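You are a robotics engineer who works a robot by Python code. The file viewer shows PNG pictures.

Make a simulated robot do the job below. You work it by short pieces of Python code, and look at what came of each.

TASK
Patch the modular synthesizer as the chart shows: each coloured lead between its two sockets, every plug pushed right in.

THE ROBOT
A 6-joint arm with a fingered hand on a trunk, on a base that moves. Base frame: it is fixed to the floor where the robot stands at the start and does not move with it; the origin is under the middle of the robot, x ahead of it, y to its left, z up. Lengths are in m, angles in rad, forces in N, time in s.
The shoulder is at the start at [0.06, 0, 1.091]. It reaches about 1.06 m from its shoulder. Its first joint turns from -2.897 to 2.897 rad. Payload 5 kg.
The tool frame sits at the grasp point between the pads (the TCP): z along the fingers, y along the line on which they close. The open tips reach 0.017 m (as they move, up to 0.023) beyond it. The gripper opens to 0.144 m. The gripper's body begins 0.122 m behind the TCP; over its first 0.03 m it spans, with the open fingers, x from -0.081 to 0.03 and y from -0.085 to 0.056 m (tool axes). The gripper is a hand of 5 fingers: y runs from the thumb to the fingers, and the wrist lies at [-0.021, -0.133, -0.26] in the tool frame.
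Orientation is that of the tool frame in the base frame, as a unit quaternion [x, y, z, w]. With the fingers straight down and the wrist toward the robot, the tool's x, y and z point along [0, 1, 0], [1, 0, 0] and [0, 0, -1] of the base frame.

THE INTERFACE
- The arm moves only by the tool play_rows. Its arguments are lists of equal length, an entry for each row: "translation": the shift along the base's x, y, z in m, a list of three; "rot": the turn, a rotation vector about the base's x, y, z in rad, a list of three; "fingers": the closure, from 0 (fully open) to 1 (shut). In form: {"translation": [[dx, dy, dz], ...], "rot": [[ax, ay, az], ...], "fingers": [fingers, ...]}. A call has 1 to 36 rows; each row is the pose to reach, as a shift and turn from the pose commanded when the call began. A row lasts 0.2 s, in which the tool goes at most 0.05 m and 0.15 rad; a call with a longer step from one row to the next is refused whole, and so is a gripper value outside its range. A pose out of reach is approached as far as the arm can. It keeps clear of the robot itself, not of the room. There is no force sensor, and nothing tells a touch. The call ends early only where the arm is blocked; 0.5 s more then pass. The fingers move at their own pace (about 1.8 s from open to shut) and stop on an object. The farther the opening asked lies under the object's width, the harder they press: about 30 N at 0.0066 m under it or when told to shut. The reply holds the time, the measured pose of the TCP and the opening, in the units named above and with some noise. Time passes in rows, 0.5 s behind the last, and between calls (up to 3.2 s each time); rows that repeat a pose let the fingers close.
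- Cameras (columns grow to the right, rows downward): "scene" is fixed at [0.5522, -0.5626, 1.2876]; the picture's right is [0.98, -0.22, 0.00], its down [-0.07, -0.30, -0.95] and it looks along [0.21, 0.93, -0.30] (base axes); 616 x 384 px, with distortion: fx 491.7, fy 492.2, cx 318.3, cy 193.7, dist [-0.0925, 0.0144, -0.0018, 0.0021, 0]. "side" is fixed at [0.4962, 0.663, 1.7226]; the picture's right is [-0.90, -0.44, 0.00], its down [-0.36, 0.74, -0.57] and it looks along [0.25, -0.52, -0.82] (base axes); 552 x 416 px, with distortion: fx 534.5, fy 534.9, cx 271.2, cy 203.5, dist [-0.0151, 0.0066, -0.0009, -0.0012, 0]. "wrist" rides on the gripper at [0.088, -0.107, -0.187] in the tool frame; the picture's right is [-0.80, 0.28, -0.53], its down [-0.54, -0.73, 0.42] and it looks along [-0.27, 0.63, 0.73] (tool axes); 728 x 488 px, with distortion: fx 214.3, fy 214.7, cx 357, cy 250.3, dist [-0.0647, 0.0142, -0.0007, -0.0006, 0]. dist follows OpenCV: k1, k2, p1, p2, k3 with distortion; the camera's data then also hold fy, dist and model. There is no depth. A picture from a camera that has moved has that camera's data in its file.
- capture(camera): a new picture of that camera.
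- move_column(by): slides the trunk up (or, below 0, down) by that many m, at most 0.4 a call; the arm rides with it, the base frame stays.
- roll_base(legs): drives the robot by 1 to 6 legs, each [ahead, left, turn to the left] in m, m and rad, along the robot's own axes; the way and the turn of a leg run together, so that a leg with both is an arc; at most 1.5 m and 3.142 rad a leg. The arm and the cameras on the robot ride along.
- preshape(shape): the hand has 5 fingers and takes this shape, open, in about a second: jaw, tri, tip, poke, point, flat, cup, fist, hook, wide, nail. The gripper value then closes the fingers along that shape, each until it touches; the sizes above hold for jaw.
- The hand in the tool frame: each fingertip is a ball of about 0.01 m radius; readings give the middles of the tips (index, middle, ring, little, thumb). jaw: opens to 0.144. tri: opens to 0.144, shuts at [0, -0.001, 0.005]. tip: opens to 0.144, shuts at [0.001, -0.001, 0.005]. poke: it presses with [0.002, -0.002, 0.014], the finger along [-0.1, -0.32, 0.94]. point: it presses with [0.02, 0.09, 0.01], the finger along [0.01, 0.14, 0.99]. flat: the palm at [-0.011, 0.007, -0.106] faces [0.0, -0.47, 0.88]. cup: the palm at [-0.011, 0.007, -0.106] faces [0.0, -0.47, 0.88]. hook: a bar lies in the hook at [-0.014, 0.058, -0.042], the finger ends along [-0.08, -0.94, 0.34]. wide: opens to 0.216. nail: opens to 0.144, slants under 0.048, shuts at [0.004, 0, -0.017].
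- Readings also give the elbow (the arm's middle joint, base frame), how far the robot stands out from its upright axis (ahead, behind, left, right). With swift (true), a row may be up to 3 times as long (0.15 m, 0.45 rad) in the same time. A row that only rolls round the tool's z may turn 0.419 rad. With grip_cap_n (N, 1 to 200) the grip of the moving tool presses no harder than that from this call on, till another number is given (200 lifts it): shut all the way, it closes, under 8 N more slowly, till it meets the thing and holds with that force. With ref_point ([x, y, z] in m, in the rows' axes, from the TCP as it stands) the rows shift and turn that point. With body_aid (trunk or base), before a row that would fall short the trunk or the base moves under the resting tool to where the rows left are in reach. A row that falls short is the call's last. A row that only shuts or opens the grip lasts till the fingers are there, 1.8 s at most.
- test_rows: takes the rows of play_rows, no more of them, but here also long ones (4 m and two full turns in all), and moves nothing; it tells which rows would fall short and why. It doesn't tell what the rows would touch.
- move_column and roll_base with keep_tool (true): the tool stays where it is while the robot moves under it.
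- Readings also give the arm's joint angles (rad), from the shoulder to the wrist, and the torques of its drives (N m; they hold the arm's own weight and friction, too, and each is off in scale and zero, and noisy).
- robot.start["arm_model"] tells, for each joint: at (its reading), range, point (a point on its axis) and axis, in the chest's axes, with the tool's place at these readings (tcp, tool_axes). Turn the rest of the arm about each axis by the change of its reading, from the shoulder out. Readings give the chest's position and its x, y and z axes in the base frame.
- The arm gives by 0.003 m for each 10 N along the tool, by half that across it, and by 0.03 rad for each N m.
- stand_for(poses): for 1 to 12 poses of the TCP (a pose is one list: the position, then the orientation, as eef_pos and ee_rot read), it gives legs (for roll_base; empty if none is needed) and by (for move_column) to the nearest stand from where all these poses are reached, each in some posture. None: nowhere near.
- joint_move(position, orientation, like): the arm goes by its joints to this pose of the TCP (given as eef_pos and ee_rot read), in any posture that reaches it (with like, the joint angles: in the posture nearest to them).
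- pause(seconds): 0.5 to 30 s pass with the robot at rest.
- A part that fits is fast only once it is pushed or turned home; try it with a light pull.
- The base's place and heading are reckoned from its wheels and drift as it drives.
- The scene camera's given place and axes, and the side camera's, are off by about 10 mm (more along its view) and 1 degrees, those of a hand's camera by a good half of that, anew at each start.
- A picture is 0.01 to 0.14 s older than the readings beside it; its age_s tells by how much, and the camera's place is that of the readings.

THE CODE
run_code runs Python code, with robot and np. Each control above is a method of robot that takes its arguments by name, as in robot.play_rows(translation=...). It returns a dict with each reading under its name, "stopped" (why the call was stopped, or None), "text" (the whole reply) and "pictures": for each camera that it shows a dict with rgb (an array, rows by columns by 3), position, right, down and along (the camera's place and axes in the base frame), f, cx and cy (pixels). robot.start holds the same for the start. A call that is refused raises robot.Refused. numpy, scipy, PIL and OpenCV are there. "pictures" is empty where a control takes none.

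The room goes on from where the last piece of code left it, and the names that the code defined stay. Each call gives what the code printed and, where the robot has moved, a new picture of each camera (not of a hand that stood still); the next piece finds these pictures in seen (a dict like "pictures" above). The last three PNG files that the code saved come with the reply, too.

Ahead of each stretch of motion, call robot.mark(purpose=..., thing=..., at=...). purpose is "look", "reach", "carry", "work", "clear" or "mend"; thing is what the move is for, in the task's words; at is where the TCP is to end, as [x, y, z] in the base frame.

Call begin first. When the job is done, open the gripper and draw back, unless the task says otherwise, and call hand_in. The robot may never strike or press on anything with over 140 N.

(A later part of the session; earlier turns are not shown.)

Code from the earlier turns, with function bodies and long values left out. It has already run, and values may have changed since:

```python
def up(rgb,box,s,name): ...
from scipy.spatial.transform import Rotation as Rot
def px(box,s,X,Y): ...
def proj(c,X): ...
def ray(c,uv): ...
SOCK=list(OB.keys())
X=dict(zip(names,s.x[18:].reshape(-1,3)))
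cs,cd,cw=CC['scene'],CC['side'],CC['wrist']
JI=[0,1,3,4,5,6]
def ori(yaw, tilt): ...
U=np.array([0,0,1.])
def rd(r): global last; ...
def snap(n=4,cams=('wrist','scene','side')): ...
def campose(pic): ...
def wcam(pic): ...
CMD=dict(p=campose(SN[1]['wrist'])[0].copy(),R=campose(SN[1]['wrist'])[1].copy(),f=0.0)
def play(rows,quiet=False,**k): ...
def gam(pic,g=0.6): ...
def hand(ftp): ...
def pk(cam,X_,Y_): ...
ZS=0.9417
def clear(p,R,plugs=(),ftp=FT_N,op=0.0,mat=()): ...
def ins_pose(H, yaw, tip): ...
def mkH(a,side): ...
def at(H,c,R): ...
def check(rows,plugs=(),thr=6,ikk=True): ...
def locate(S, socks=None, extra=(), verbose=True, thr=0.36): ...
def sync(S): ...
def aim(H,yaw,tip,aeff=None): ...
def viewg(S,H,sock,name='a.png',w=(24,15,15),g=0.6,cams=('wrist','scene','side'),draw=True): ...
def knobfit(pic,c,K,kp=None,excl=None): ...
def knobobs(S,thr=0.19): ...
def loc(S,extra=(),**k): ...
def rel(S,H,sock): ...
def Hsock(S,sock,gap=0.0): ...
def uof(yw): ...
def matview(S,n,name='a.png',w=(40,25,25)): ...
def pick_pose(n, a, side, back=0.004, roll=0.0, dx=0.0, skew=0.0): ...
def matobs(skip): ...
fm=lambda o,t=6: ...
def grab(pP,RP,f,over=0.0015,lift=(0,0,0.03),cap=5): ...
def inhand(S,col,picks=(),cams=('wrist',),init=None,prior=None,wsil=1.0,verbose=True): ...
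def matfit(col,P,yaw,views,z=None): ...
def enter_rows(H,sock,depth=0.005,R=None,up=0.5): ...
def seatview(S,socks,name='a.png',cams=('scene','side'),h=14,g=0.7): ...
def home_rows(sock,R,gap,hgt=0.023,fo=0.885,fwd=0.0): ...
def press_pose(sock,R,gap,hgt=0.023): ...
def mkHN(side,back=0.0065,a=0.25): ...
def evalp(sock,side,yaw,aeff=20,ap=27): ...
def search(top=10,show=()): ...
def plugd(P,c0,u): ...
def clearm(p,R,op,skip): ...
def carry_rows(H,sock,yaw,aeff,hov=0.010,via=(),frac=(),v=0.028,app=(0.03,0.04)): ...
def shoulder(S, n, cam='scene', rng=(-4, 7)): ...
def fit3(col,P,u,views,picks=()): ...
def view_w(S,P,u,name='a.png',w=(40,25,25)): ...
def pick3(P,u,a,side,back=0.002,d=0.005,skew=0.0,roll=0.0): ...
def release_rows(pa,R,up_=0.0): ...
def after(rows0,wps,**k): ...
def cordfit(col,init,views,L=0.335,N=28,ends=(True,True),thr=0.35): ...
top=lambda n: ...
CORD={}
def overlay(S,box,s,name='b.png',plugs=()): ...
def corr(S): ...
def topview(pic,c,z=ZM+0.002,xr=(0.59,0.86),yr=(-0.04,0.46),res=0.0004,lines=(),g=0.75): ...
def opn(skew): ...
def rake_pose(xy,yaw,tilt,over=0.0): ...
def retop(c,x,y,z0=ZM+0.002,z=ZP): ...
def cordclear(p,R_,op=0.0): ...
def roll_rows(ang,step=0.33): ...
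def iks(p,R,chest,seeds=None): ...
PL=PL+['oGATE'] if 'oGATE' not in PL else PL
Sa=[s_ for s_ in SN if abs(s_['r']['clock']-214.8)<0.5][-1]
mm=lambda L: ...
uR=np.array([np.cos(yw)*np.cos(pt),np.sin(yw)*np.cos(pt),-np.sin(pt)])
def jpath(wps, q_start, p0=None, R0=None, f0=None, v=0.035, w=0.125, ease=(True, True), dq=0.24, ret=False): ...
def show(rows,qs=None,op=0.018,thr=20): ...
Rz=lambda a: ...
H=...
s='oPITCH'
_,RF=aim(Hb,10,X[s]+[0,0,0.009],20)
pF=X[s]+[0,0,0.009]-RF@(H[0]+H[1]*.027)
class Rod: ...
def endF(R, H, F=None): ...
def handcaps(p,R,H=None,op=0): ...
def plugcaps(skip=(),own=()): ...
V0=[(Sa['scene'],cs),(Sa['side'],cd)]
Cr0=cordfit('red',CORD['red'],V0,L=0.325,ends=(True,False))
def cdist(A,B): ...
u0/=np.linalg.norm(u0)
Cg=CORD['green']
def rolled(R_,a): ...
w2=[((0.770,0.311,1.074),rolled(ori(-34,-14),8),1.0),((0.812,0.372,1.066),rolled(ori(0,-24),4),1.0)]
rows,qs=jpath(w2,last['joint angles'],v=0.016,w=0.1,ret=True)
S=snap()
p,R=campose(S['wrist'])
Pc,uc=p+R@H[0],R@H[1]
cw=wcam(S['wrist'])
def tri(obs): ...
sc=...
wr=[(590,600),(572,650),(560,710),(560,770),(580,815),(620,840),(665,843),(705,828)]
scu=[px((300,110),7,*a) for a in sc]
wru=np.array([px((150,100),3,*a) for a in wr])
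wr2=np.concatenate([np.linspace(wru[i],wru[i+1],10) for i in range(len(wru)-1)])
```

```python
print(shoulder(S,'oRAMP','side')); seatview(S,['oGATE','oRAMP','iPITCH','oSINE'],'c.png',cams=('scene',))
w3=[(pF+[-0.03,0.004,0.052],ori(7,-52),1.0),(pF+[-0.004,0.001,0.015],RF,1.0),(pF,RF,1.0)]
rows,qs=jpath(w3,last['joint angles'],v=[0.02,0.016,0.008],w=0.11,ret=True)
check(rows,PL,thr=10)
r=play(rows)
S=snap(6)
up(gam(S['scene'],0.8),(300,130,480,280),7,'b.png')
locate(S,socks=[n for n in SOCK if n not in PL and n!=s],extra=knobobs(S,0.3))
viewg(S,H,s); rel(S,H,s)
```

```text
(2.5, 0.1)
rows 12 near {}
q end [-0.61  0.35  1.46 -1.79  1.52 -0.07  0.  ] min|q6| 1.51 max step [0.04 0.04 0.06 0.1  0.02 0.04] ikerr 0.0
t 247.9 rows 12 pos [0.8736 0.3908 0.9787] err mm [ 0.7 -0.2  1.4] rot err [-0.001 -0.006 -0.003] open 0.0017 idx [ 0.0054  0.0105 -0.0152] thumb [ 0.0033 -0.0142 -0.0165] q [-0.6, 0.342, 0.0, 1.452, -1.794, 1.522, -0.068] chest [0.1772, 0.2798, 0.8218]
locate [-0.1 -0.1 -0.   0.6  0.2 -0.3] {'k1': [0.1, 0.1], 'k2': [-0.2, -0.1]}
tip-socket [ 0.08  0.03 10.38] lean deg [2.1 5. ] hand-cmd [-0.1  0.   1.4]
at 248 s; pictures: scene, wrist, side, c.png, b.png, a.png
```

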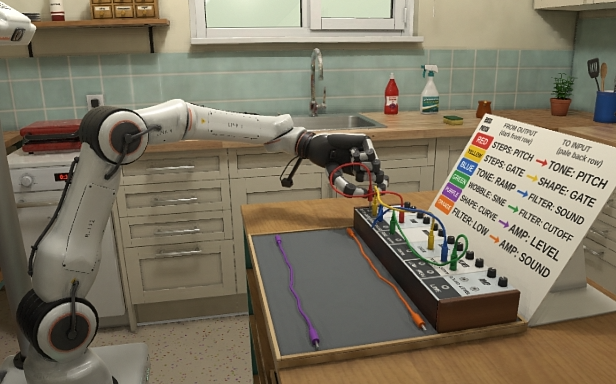

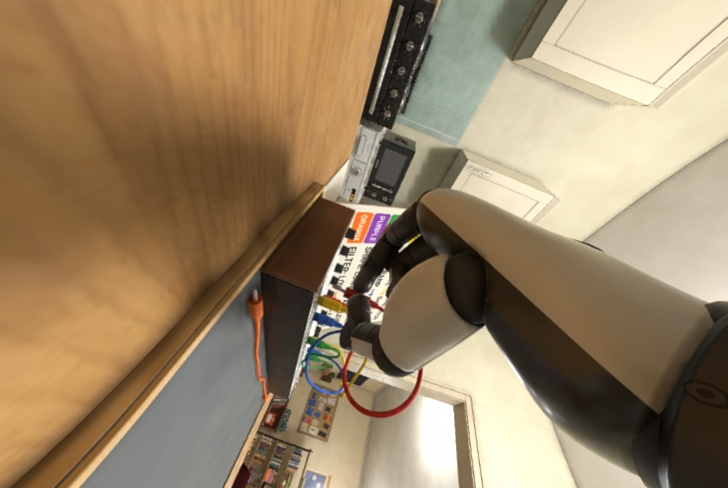

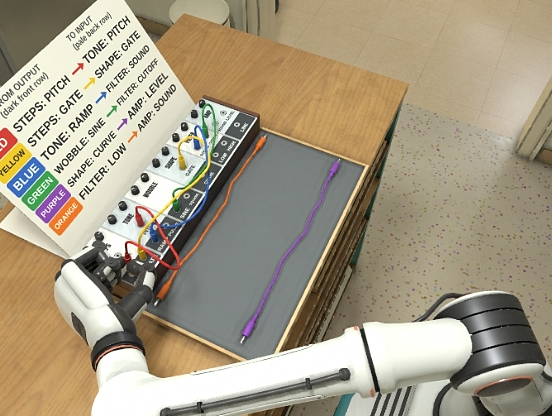

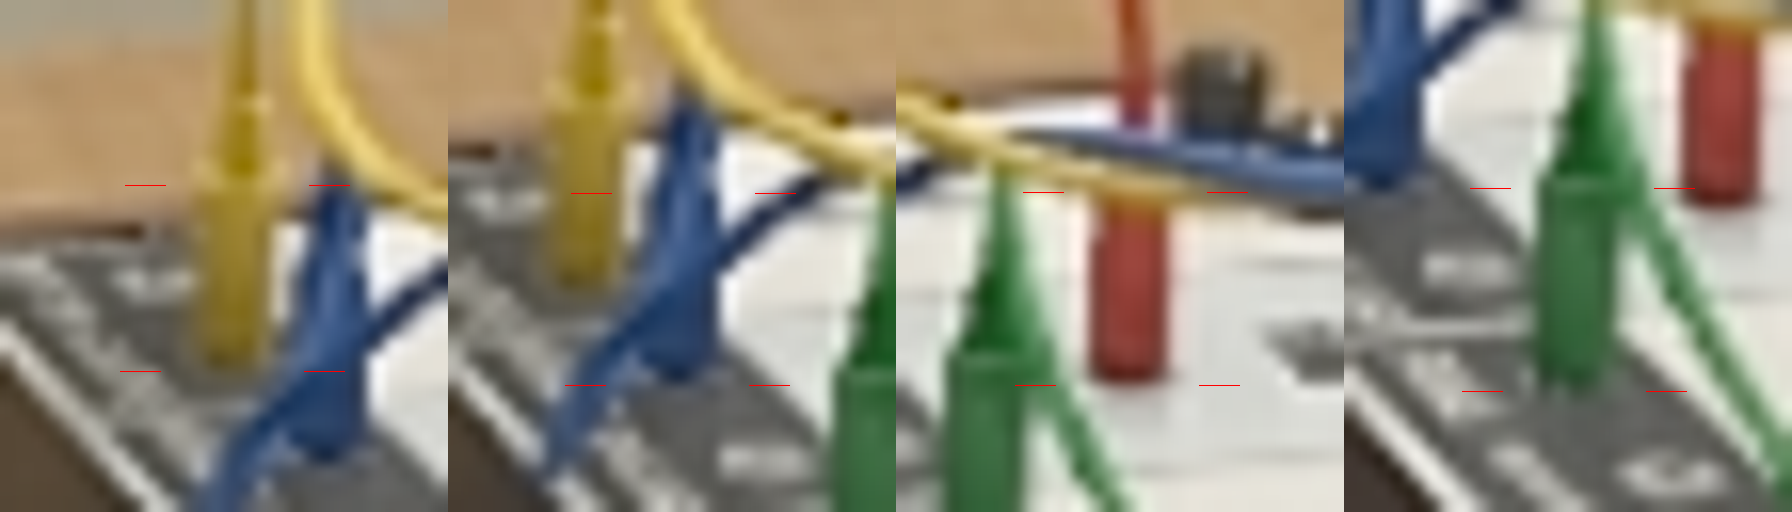

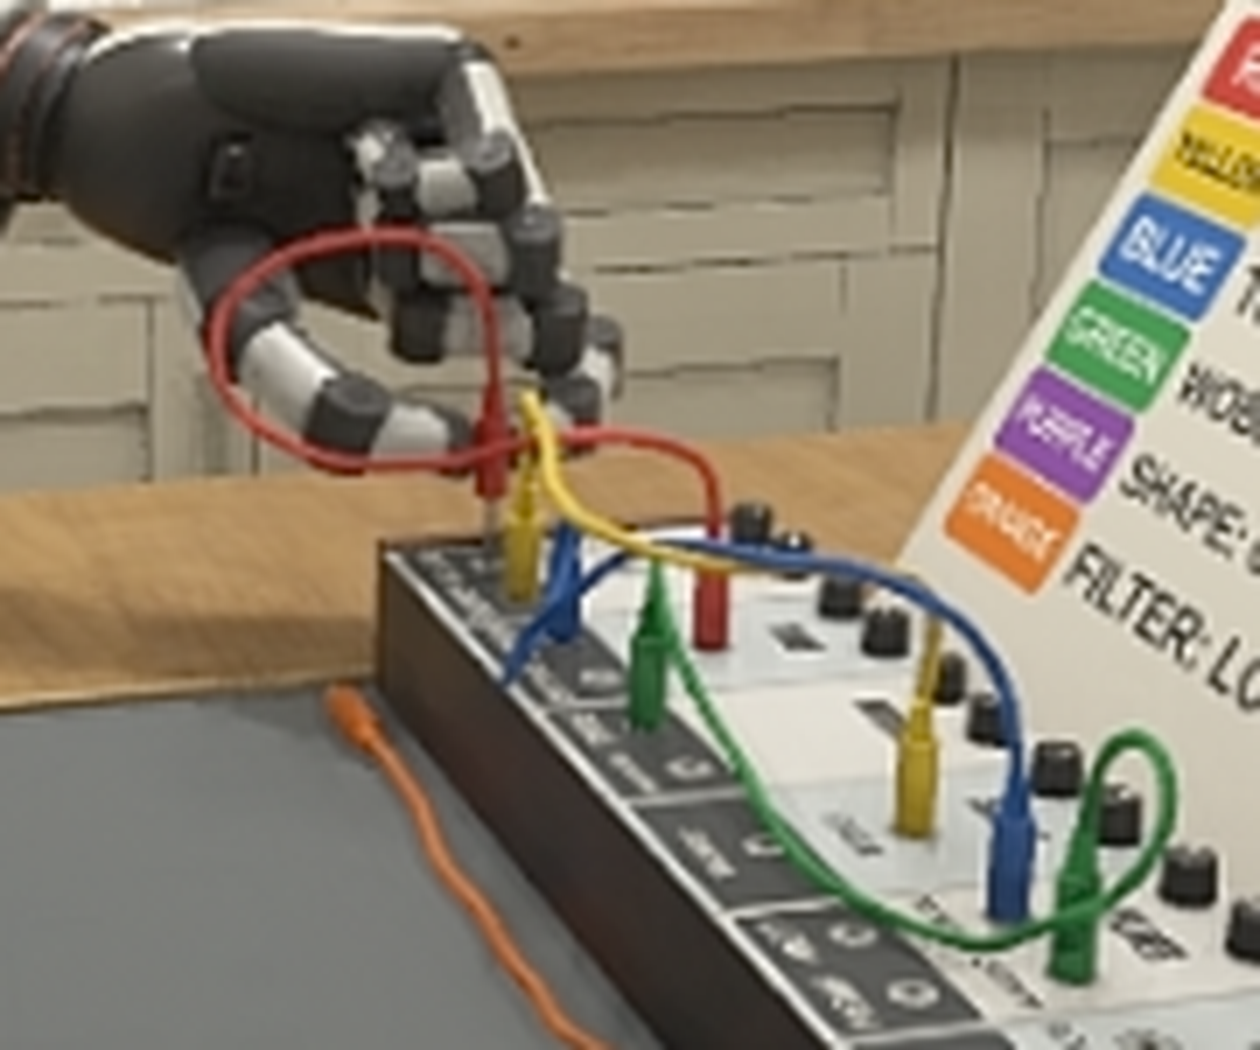

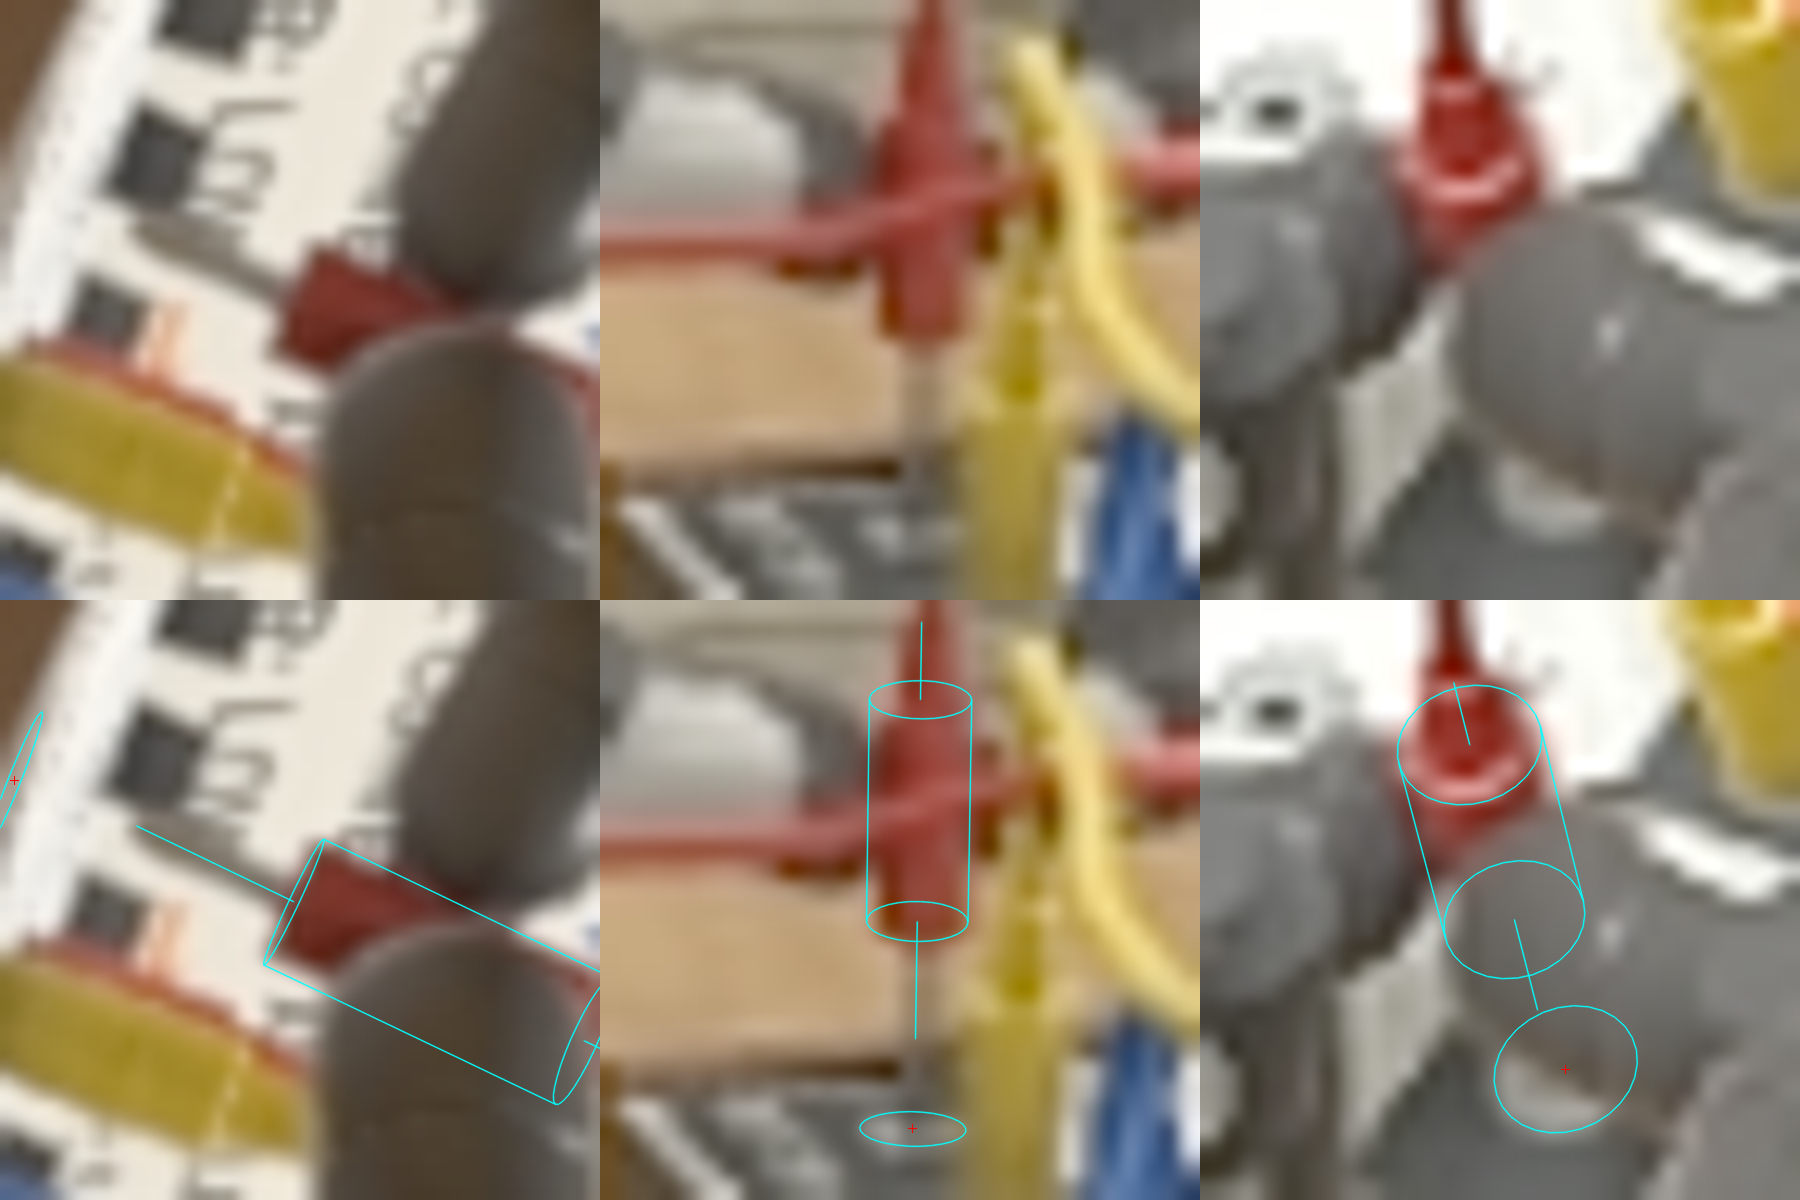

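```python
picks=[('wrist',0.027,pk('wrist',134,229),0.3),('wrist',0.013,pk('wrist',297,305),0.35),('side',-0.013,pk('side',1467,138),0.5),('scene',0.013,pk('scene',921,326),0.4),('scene',-0.013,pk('scene',927,105),0.6),('scene',0.022,pk('scene',921,402),0.6)]
H=inhand(S,'red',picks,init=H,prior=np.array([.003,.001,.0015,.15,.1]),wsil=0.3)
d=rel(S,H,s)
assert np.abs(d[:2]).max()<0.002
COR=corr(S); sync(S); R=CMD['R'].copy()
rows,upr=enter_rows(H,s); rows+=[(upr-[0,0,0.0075],R,1)]
print([((p-CMD['p'])*1e3).round(1).tolist() for p,_,_ in rows]); check(rows+[(upr-[0,0,0.016],R,1)],PL,thr=8)
robot.mark(purpose='work',thing='red plug into STEPS: PITCH',at=[float(v) for v in upr-[0,0,0.014]])
T0=np.array(S['r']['joint torques'])
r=play(rows); print(np.array(r['joint torques'])-T0)
S=snap(6); rel(S,H,s); viewg(S,Hsock(S,s,0.008),s)
```

```text
centre [ 2.6 -2.  -8.3] a 16.0 b 2.1 tip [28.6 -0.9 -0.8] pick res [[0.1, 0.1], [-0.3, -0.1], [-0.0, -0.0], [0.0, -0.2], [-0.1, -0.3], [-0.1, -0.2]]
tip-socket [ 0.29 -0.82 10.46] lean deg [1.7 4.2] hand-cmd [-0.1  0.   1.4]
[[-0.3, 0.8, -2.5], [-0.3, 0.8, -6.5], [-0.3, 0.8, -9.0], [-0.3, 0.8, -11.0], [-0.3, 0.8, -13.0], [0.1, 1.8, -15.5], [0.5, 2.8, -18.0]]
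rows 8 near {'case': (2.4, 'i2', 7)}
q end [-0.61  0.36  1.5  -1.81  1.51  0.    0.  ] min|q6| 1.51 max step [0.   0.   0.01 0.   0.01 0.02] ikerr 0.0
t 249.8 rows 7 pos [0.8738 0.3917 0.9618] err mm [ 0.5 -2.2  1. ] rot err [ 0.    -0.004 -0.   ] open 0.0012 idx [ 0.0054  0.0105 -0.0152] thumb [ 0.0033 -0.0142 -0.0165] q [-0.604, 0.356, 0.0, 1.478, -1.803, 1.513, -0.023] chest [0.177, 0.2797, 0.8219]
[ 0.02  2.3  -0.17  1.12  0.89  0.13  0.2 ]
tip-socket [ 2.2   0.41 -6.55] lean deg [1.9 4.2] hand-cmd [ 1.3 -1.6  1. ]
at 250 s; pictures: scene, wrist, side, a.png
```

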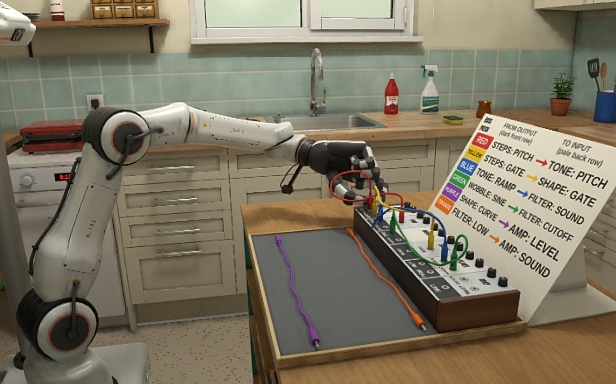

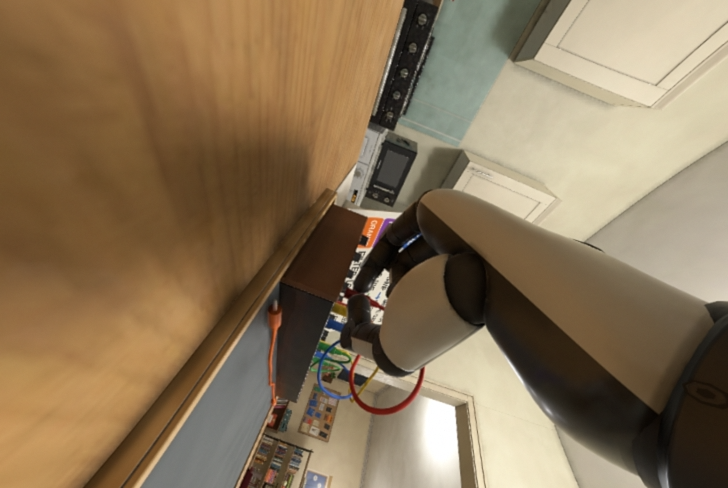

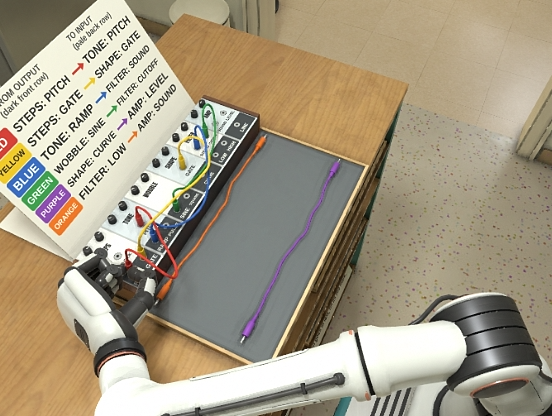

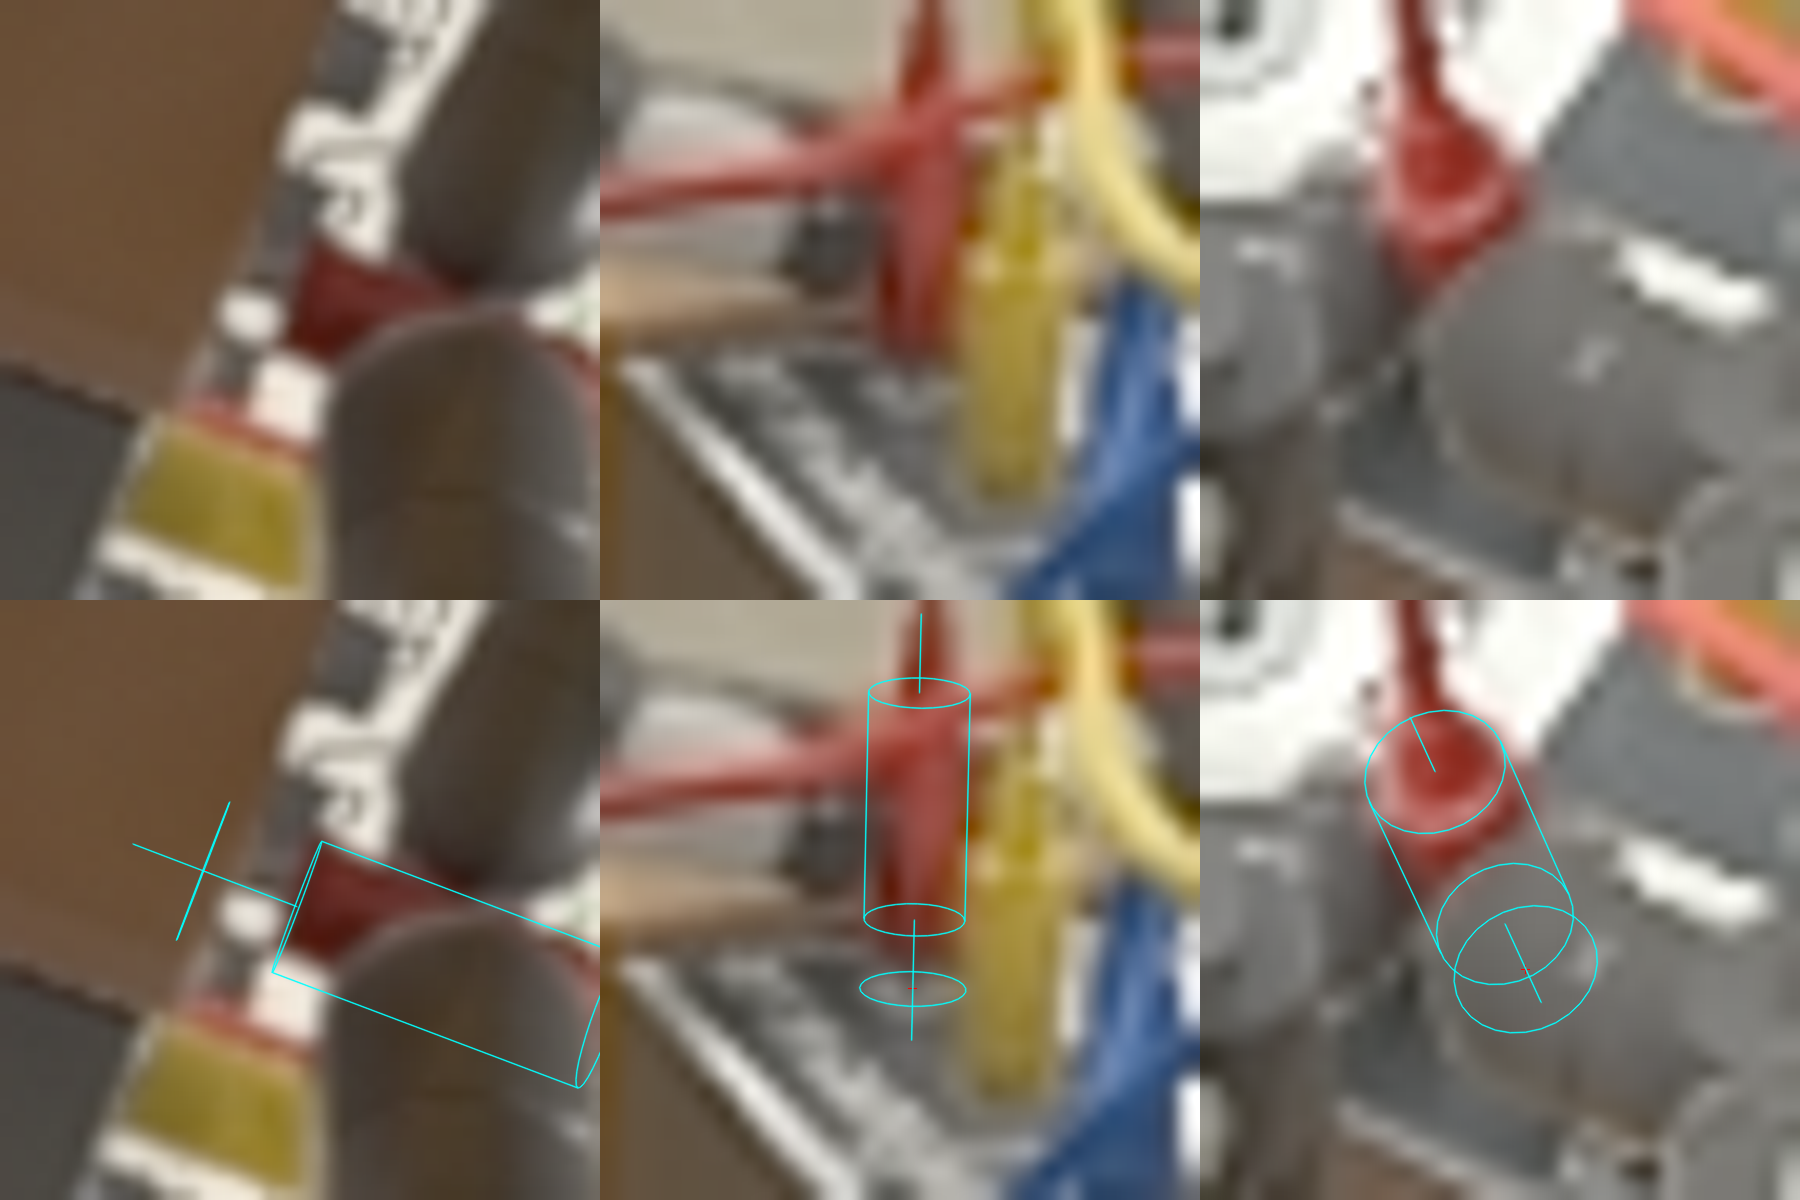

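```python
rows=[(upr-[0,0,d*1e-3],R,1) for d in (10,14,18,21,23)]
r=play(rows,grip_cap_n=21); print(np.array(r['joint torques'])-T0)
S=snap(6); rel(S,H,s); viewg(S,Hsock(S,s),s); print(shoulder(S,s),shoulder(S,s,'side'),shoulder(S,'oGATE','side'))
p,R_=campose(S['wrist']); print(fm(clear(p,R_,PL,ftp=S['ft']),6))
```

```text
t 251.2 rows 5 pos [0.8748 0.3943 0.9527] err mm [1.5 0.4 7.4] rot err [ 0.003 -0.006  0.001] open 0.0017 idx [ 0.0054  0.0105 -0.0152] thumb [ 0.002  -0.0135 -0.0182] q [-0.604, 0.361, 0.0, 1.496, -1.808, 1.504, 0.009] chest [0.1762, 0.2783, 0.8206]
[-0.82  9.28  0.14  6.28  3.9   0.49  0.7 ]
tip-socket [  0.79   1.18 -16.66] lean deg [2.1 4.4] hand-cmd [-0.2 -0.9  6.3]
(4.5, 7.9) (1.75, 27.5) (2.25, 25.0)
{'case': (0.4, 'i2')}
at 251 s; pictures: scene, wrist, side, a.png
```

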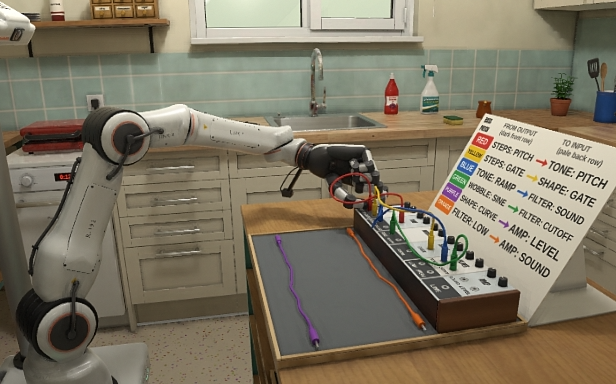

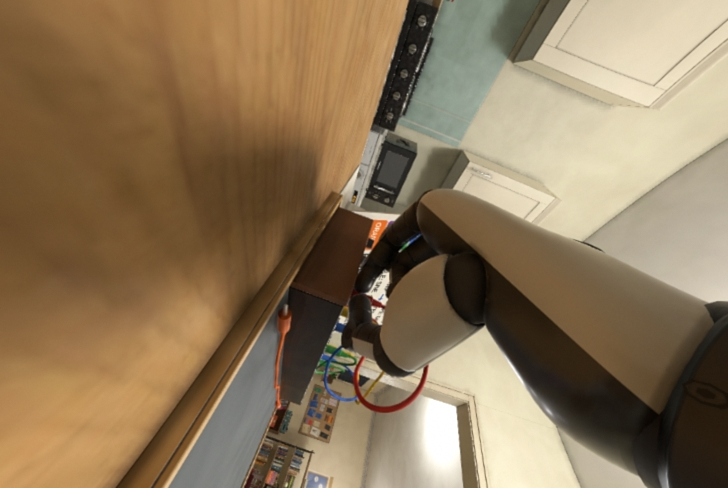

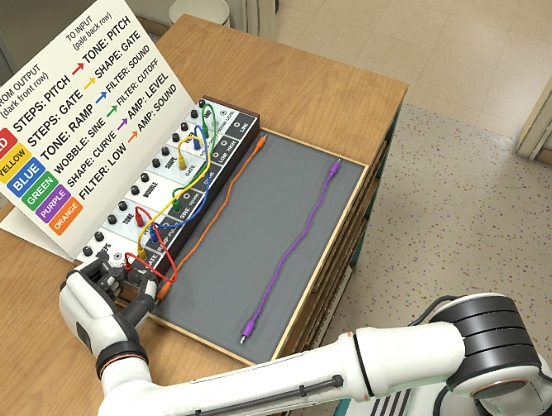

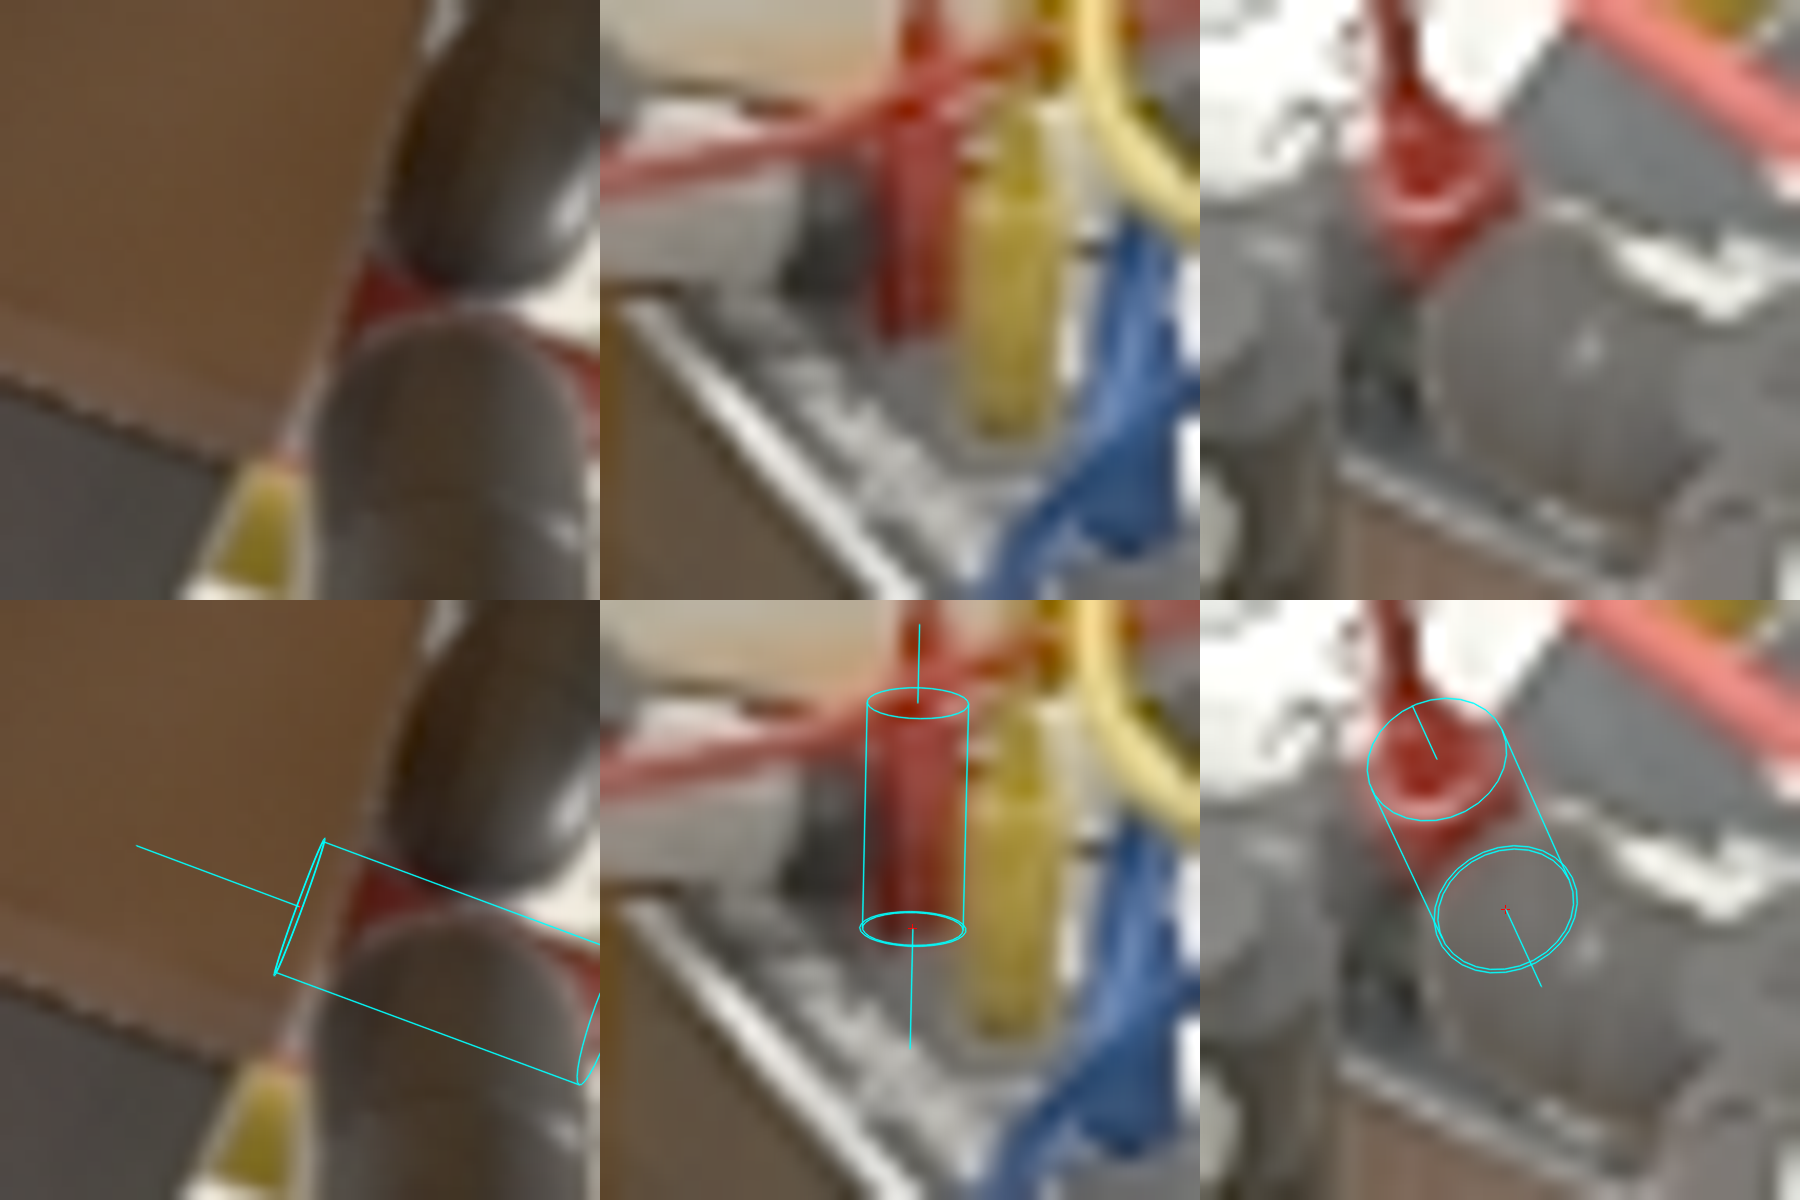

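```python
PL=PL+['oPITCH'] if 'oPITCH' not in PL else PL
am=robot.start['arm_model']; print(am)
HN_=(np.array([.004,-.002,-.0085]),np.array([np.cos(.28),0,np.sin(.28)]))
chp=np.array(last['chest position'])
for s_ in ('oCURVE','oLOW','iASOUND','iLEVEL'):
    print(s_)
    for yaw in range(60,231,15):
        p_,R_=aim(HN_,yaw,X[s_]-[0,0,0.016],20)
        print('  ',yaw,fm(clear(p_,R_,PL),8),fm(cordclear(p_,R_),8),[q[JI].round(2).tolist() for q in iks(p_,R_,chp)])
```

```text
{'at': [-0.16074, -0.30369, 0.0, 1.94185, -0.39794, 1.01369, -0.05899], 'range': [[-2.86234, 2.86234], [-1.46608, 2.05949], [0.0, 0.0], [0.03491, 2.56563], [-2.86234, 2.86234], [-2.86234, 2.86234], [-3.00197, 3.00197]], 'point': [[0.0597, -0.0005, -0.1714], [0.0596, -0.0006, 0.0003], [0.0282, -0.0057, 0.1015], [-0.0081, -0.0117, 0.3495], [0.1238, 0.0097, 0.3797], [0.3986, 0.0542, 0.3611], [0.4407, 0.0542, 0.3052]], 'axis': [[0.0004, 0.0005, -1.0], [-0.16, 0.9871, 0.0005], [0.0, 0.0, 0.0], [-0.16, 0.9871, 0.0005], [0.9849, 0.1597, -0.0669], [0.3427, 0.8644, -0.368], [0.6023, 0.0001, -0.7983]], 'slides': [False, False, False, False, False, False, False], 'tcp': [0.5321, 0.0756, 0.101], 'tool_axes': [[0.0008, 1.0, 0.0006], [1.0, -0.0008, 0.0006], [0.0006, 0.0006, -1.0]]}
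oCURVE
   60 {'case': (3.4, 'i2'), 'oSINE': (2.8, 'i1')} {'blue': (-5.6, 'r3'), 'green': (-9.7, 'm1'), 'red': (1.0, 'm1'), 'yellow': (-7.7, 'r1')} [[0.27, -0.13, 2.08, -1.28, -0.47, 0.03], [0.27, -0.13, 2.08, 1.62, 0.47, 2.93]]
   75 {'case': (3.4, 'i2')} {'blue': (-7.7, 'i1'), 'green': (-9.7, 'm1'), 'red': (-9.0, 'm1'), 'yellow': (-8.3, 'r1')} [[0.42, -0.05, 1.99, -1.35, -0.92, 0.2], [0.42, -0.05, 1.99, 1.3, 0.92, 2.86]]
   90 {'case': (3.4, 'i2')} {'blue': (-8.5, 'm1'), 'green': (-6.9, 't3'), 'red': (-5.1, 'i1'), 'yellow': (-5.2, 'r1')} [[0.52, 0.1, 1.83, -1.34, -1.33, 0.32], [0.52, 0.1, 1.83, 1.05, 1.33, 2.71]]
   105 {'case': (3.4, 'i2')} {'blue': (-6.1, 'r1'), 'green': (-7.8, 't3'), 'red': (-4.2, 'i1'), 'yellow': (-2.9, 'r1')} [[0.57, 0.27, 1.61, -1.29, -1.71, 0.45], [0.57, 0.27, 1.61, 0.8, 1.71, 2.55]]
   120 {'case': (3.4, 'i2')} {'blue': (-6.0, 'r1'), 'green': (-6.8, 't3'), 'red': (5.3, 'i1'), 'yellow': (0.4, 'r1')} [[0.58, 0.47, 1.34, -1.17, -2.1, 0.65], [0.58, 0.47, 1.34, 0.53, 2.1, 2.36]]
   135 {'case': (4.1, 'i3'), 'iFSOUND': (4.1, 'tj')} {'blue': (3.6, 'r1'), 'green': (-4.2, 't3'), 'yellow': (4.0, 'r1')} [[0.56, 0.7, 0.98, -0.87, -2.58, 1.03], [0.56, 0.7, 0.98, 0.17, 2.58, 2.07]]
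   150 {'case': (4.1, 'i3'), 'iFSOUND': (-2.8, 't2')} {'blue': (5.2, 't2'), 'green': (-1.1, 't3')} []
   165 {'case': (4.1, 'i3'), 'iCUTOFF': (-10.7, 't1'), 'iFSOUND': (-13.2, 't2')} {'blue': (-3.9, 't2'), 'green': (-9.2, 't1')} []
   180 {'case': (-8.6, 'cam'), 'chart': (3.3, 'cam'), 'iCUTOFF': (-11.6, 't1'), 'iFSOUND': (-4.4, 't2'), 'iGATE': (-1.6, 't3')} {'blue': (-2.4, 'l3'), 'green': (-16.9, 't1')} []
   195 {'case': (3.6, 'i2'), 'chart': (-41.2, 'cam'), 'iCUTOFF': (7.4, 't1'), 'iFSOUND': (4.9, 't1'), 'iGATE': (-11.3, 't3')} {'blue': (-7.0, 'l3'), 'green': (-19.1, 'palmA'), 'yellow': (4.7, 'tj')} []
   210 {'case': (3.4, 'i2'), 'knob': (7.2, 't2'), 'chart': (-75.5, 'cam'), 'iCUTOFF': (-2.1, 'palmA'), 'iFSOUND': (6.9, 'm3'), 'iGATE': (-8.6, 't3')} {'blue': (-6.2, 'l2'), 'green': (-9.8, 'palmA'), 'yellow': (5.5, 't2')} []
   225 {'case': (3.4, 'i2'), 'knob': (6.3, 't1'), 'chart': (-97.3, 'cam'), 'iCUTOFF': (-10.2, 'palmA'), 'iGATE': (0.9, 't3')} {'blue': (-4.7, 'l2'), 'green': (-9.7, 'palmA'), 'yellow': (7.1, 'l3')} []
oLOW
   60 {'case': (3.3, 'i2')} {'blue': (-10.0, 'r1'), 'green': (-6.1, 'i2'), 'red': (-3.5, 'palmA'), 'yellow': (-8.1, 'r1')} [[0.4, -0.08, 2.03, -1.32, -0.61, 0.1], [0.4, -0.08, 2.03, 1.51, 0.61, 2.93]]
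   75 {'case': (3.3, 'i2')} {'blue': (1.9, 'r1'), 'green': (-8.4, 'i2'), 'red': (6.2, 'palmA'), 'yellow': (-0.9, 'r1')} [[0.53, 0.02, 1.92, -1.36, -1.05, 0.24], [0.53, 0.02, 1.92, 1.22, 1.05, 2.82]]
   90 {'case': (3.3, 'i2')} {'green': (-0.4, 'i2')} [[0.61, 0.17, 1.74, -1.34, -1.44, 0.36], [0.61, 0.17, 1.74, 0.98, 1.44, 2.67]]
   105 {'case': (3.3, 'i2')} {'green': (5.3, 'i3')} [[0.65, 0.36, 1.5, -1.27, -1.82, 0.51], [0.65, 0.36, 1.5, 0.73, 1.82, 2.51]]
   120 {'case': (3.3, 'i2')} {'green': (2.1, 'tj')} [[0.65, 0.57, 1.19, -1.11, -2.23, 0.75], [0.65, 0.57, 1.19, 0.45, 2.23, 2.31]]
   135 {'case': (4.0, 'i3'), 'iCUTOFF': (4.9, 'tj')} {'green': (-9.6, 'tj')} [[0.62, 0.84, 0.75, -0.61, -2.85, 1.33], [0.62, 0.84, 0.75, -0.04, 2.85, 1.9]]
   150 {'case': (4.0, 'i3'), 'iCUTOFF': (-7.7, 'tj')} {'green': (-10.7, 't2')} []
   165 {'case': (4.1, 'i3'), 'iCUTOFF': (-14.5, 't2')} {'green': (-8.0, 't2')} []
   180 {'case': (4.0, 'i3'), 'chart': (3.2, 'cam'), 'iCUTOFF': (-9.0, 't2'), 'iFSOUND': (-1.6, 't3')} {'green': (-7.1, 't1')} []
   195 {'case': (3.5, 'i2'), 'chart': (-41.3, 'cam'), 'iCUTOFF': (2.3, 't2'), 'iFSOUND': (-11.3, 't3')} {'blue': (5.2, 'tj'), 'green': (-0.3, 't3')} []
   210 {'case': (3.3, 'i2'), 'knob': (6.2, 't1'), 'chart': (-75.5, 'cam'), 'iCUTOFF': (7.8, 'm3'), 'iFSOUND': (-8.6, 't3')} {'blue': (6.0, 't2'), 'green': (0.5, 't3')} []
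   225 {'case': (3.3, 'i2'), 'knob': (5.9, 't2'), 'chart': (-97.4, 'cam'), 'iCUTOFF': (0.8, 'm3'), 'iFSOUND': (0.8, 't3')} {'green': (-7.6, 'm3')} []
iASOUND
   60 {'case': (3.4, 'i2'), 'iCUTOFF': (-7.6, 'i2'), 'iFSOUND': (-8.8, 'i1')} {'blue': (-0.5, 'm1'), 'green': (-2.5, 'm2')} [[0.5, 0.1, 1.83, -1.37, -0.72, 0.17], [0.5, 0.1, 1.83, 1.4, 0.72, 2.94]]
   75 {'case': (3.4, 'i2'), 'iCUTOFF': (-12.3, 'i2'), 'iFSOUND': (7.3, 'i2')} {'green': (3.0, 'i3')} [[0.61, 0.22, 1.68, -1.38, -1.14, 0.31], [0.61, 0.22, 1.68, 1.14, 1.14, 2.83]]
   90 {'case': (3.4, 'i2'), 'iCUTOFF': (-2.7, 'i2')} {'green': (-5.5, 'i2')} [[0.67, 0.38, 1.46, -1.34, -1.53, 0.45], [0.67, 0.38, 1.46, 0.91, 1.53, 2.7]]
   105 {'case': (3.4, 'i2'), 'iCUTOFF': (6.2, 'i3')} {'green': (-8.4, 'i3')} [[0.7, 0.59, 1.15, -1.23, -1.93, 0.66], [0.7, 0.59, 1.15, 0.66, 1.93, 2.55]]
   120 {'case': (3.4, 'i2')} {'green': (-1.1, 'i3')} [[0.69, 0.89, 0.66, -0.94, -2.41, 1.07], [0.69, 0.89, 0.66, 0.37, 2.41, 2.37]]
   135 {'case': (3.4, 'i2')} {'green': (4.1, 'i3')} []
   150 {'case': (3.4, 'i2'), 'knob': (-1.4, 'tj')} {'green': (7.0, 'i3')} []
   165 {'case': (3.4, 'i2'), 'knob': (-6.2, 'tj')} {} []
   180 {'case': (3.4, 'i2'), 'knob': (-3.7, 't2'), 'chart': (-31.9, 'cam')} {} []
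   195 {'case': (3.4, 'i2'), 'knob': (-6.5, 'tj'), 'chart': (-76.3, 'cam')} {} []
   210 {'case': (3.4, 'i2'), 'knob': (-6.4, 'tj'), 'chart': (-110.6, 'cam')} {} []
   225 {'case': (3.4, 'i2'), 'knob': (-1.2, 'tj'), 'chart': (-132.4, 'cam')} {} []
iLEVEL
   60 {'case': (3.4, 'i2'), 'iCUTOFF': (-8.5, 'i1')} {'green': (-6.4, 'm2')} [[0.56, 0.14, 1.77, -1.38, -0.79, 0.21], [0.56, 0.14, 1.77, 1.35, 0.79, 2.94]]
   75 {'case': (3.4, 'i2'), 'iCUTOFF': (7.5, 'i2')} {'green': (-8.6, 'i2')} [[0.66, 0.27, 1.61, -1.38, -1.2, 0.34], [0.66, 0.27, 1.61, 1.1, 1.2, 2.83]]
   90 {'case': (3.4, 'i2')} {'green': (3.7, 'i2')} [[0.71, 0.44, 1.37, -1.33, -1.59, 0.5], [0.71, 0.44, 1.37, 0.87, 1.59, 2.69]]
   105 {'case': (3.4, 'i2')} {} [[0.73, 0.67, 1.03, -1.2, -2.0, 0.73], [0.73, 0.67, 1.03, 0.62, 2.0, 2.55]]
   120 {'case': (3.4, 'i2')} {} []
   135 {'case': (3.4, 'i2')} {} []
   150 {'case': (3.4, 'i2')} {} []
   165 {'case': (3.4, 'i2')} {} []
   180 {'case': (3.4, 'i2'), 'knob': (-1.7, 'tj'), 'chart': (-31.9, 'cam')} {} []
   195 {'case': (3.4, 'i2'), 'knob': (-6.4, 'tj'), 'chart': (-76.3, 'cam')} {} []
   210 {'case': (3.5, 'i2'), 'knob': (-6.4, 'tj'), 'chart': (-110.6, 'cam')} {} []
   225 {'case': (4.1, 'i3'), 'knob': (-4.8, 'tj'), 'chart': (-132.4, 'cam')} {} []
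at 251 s; pictures: none, as the robot has not moved
```

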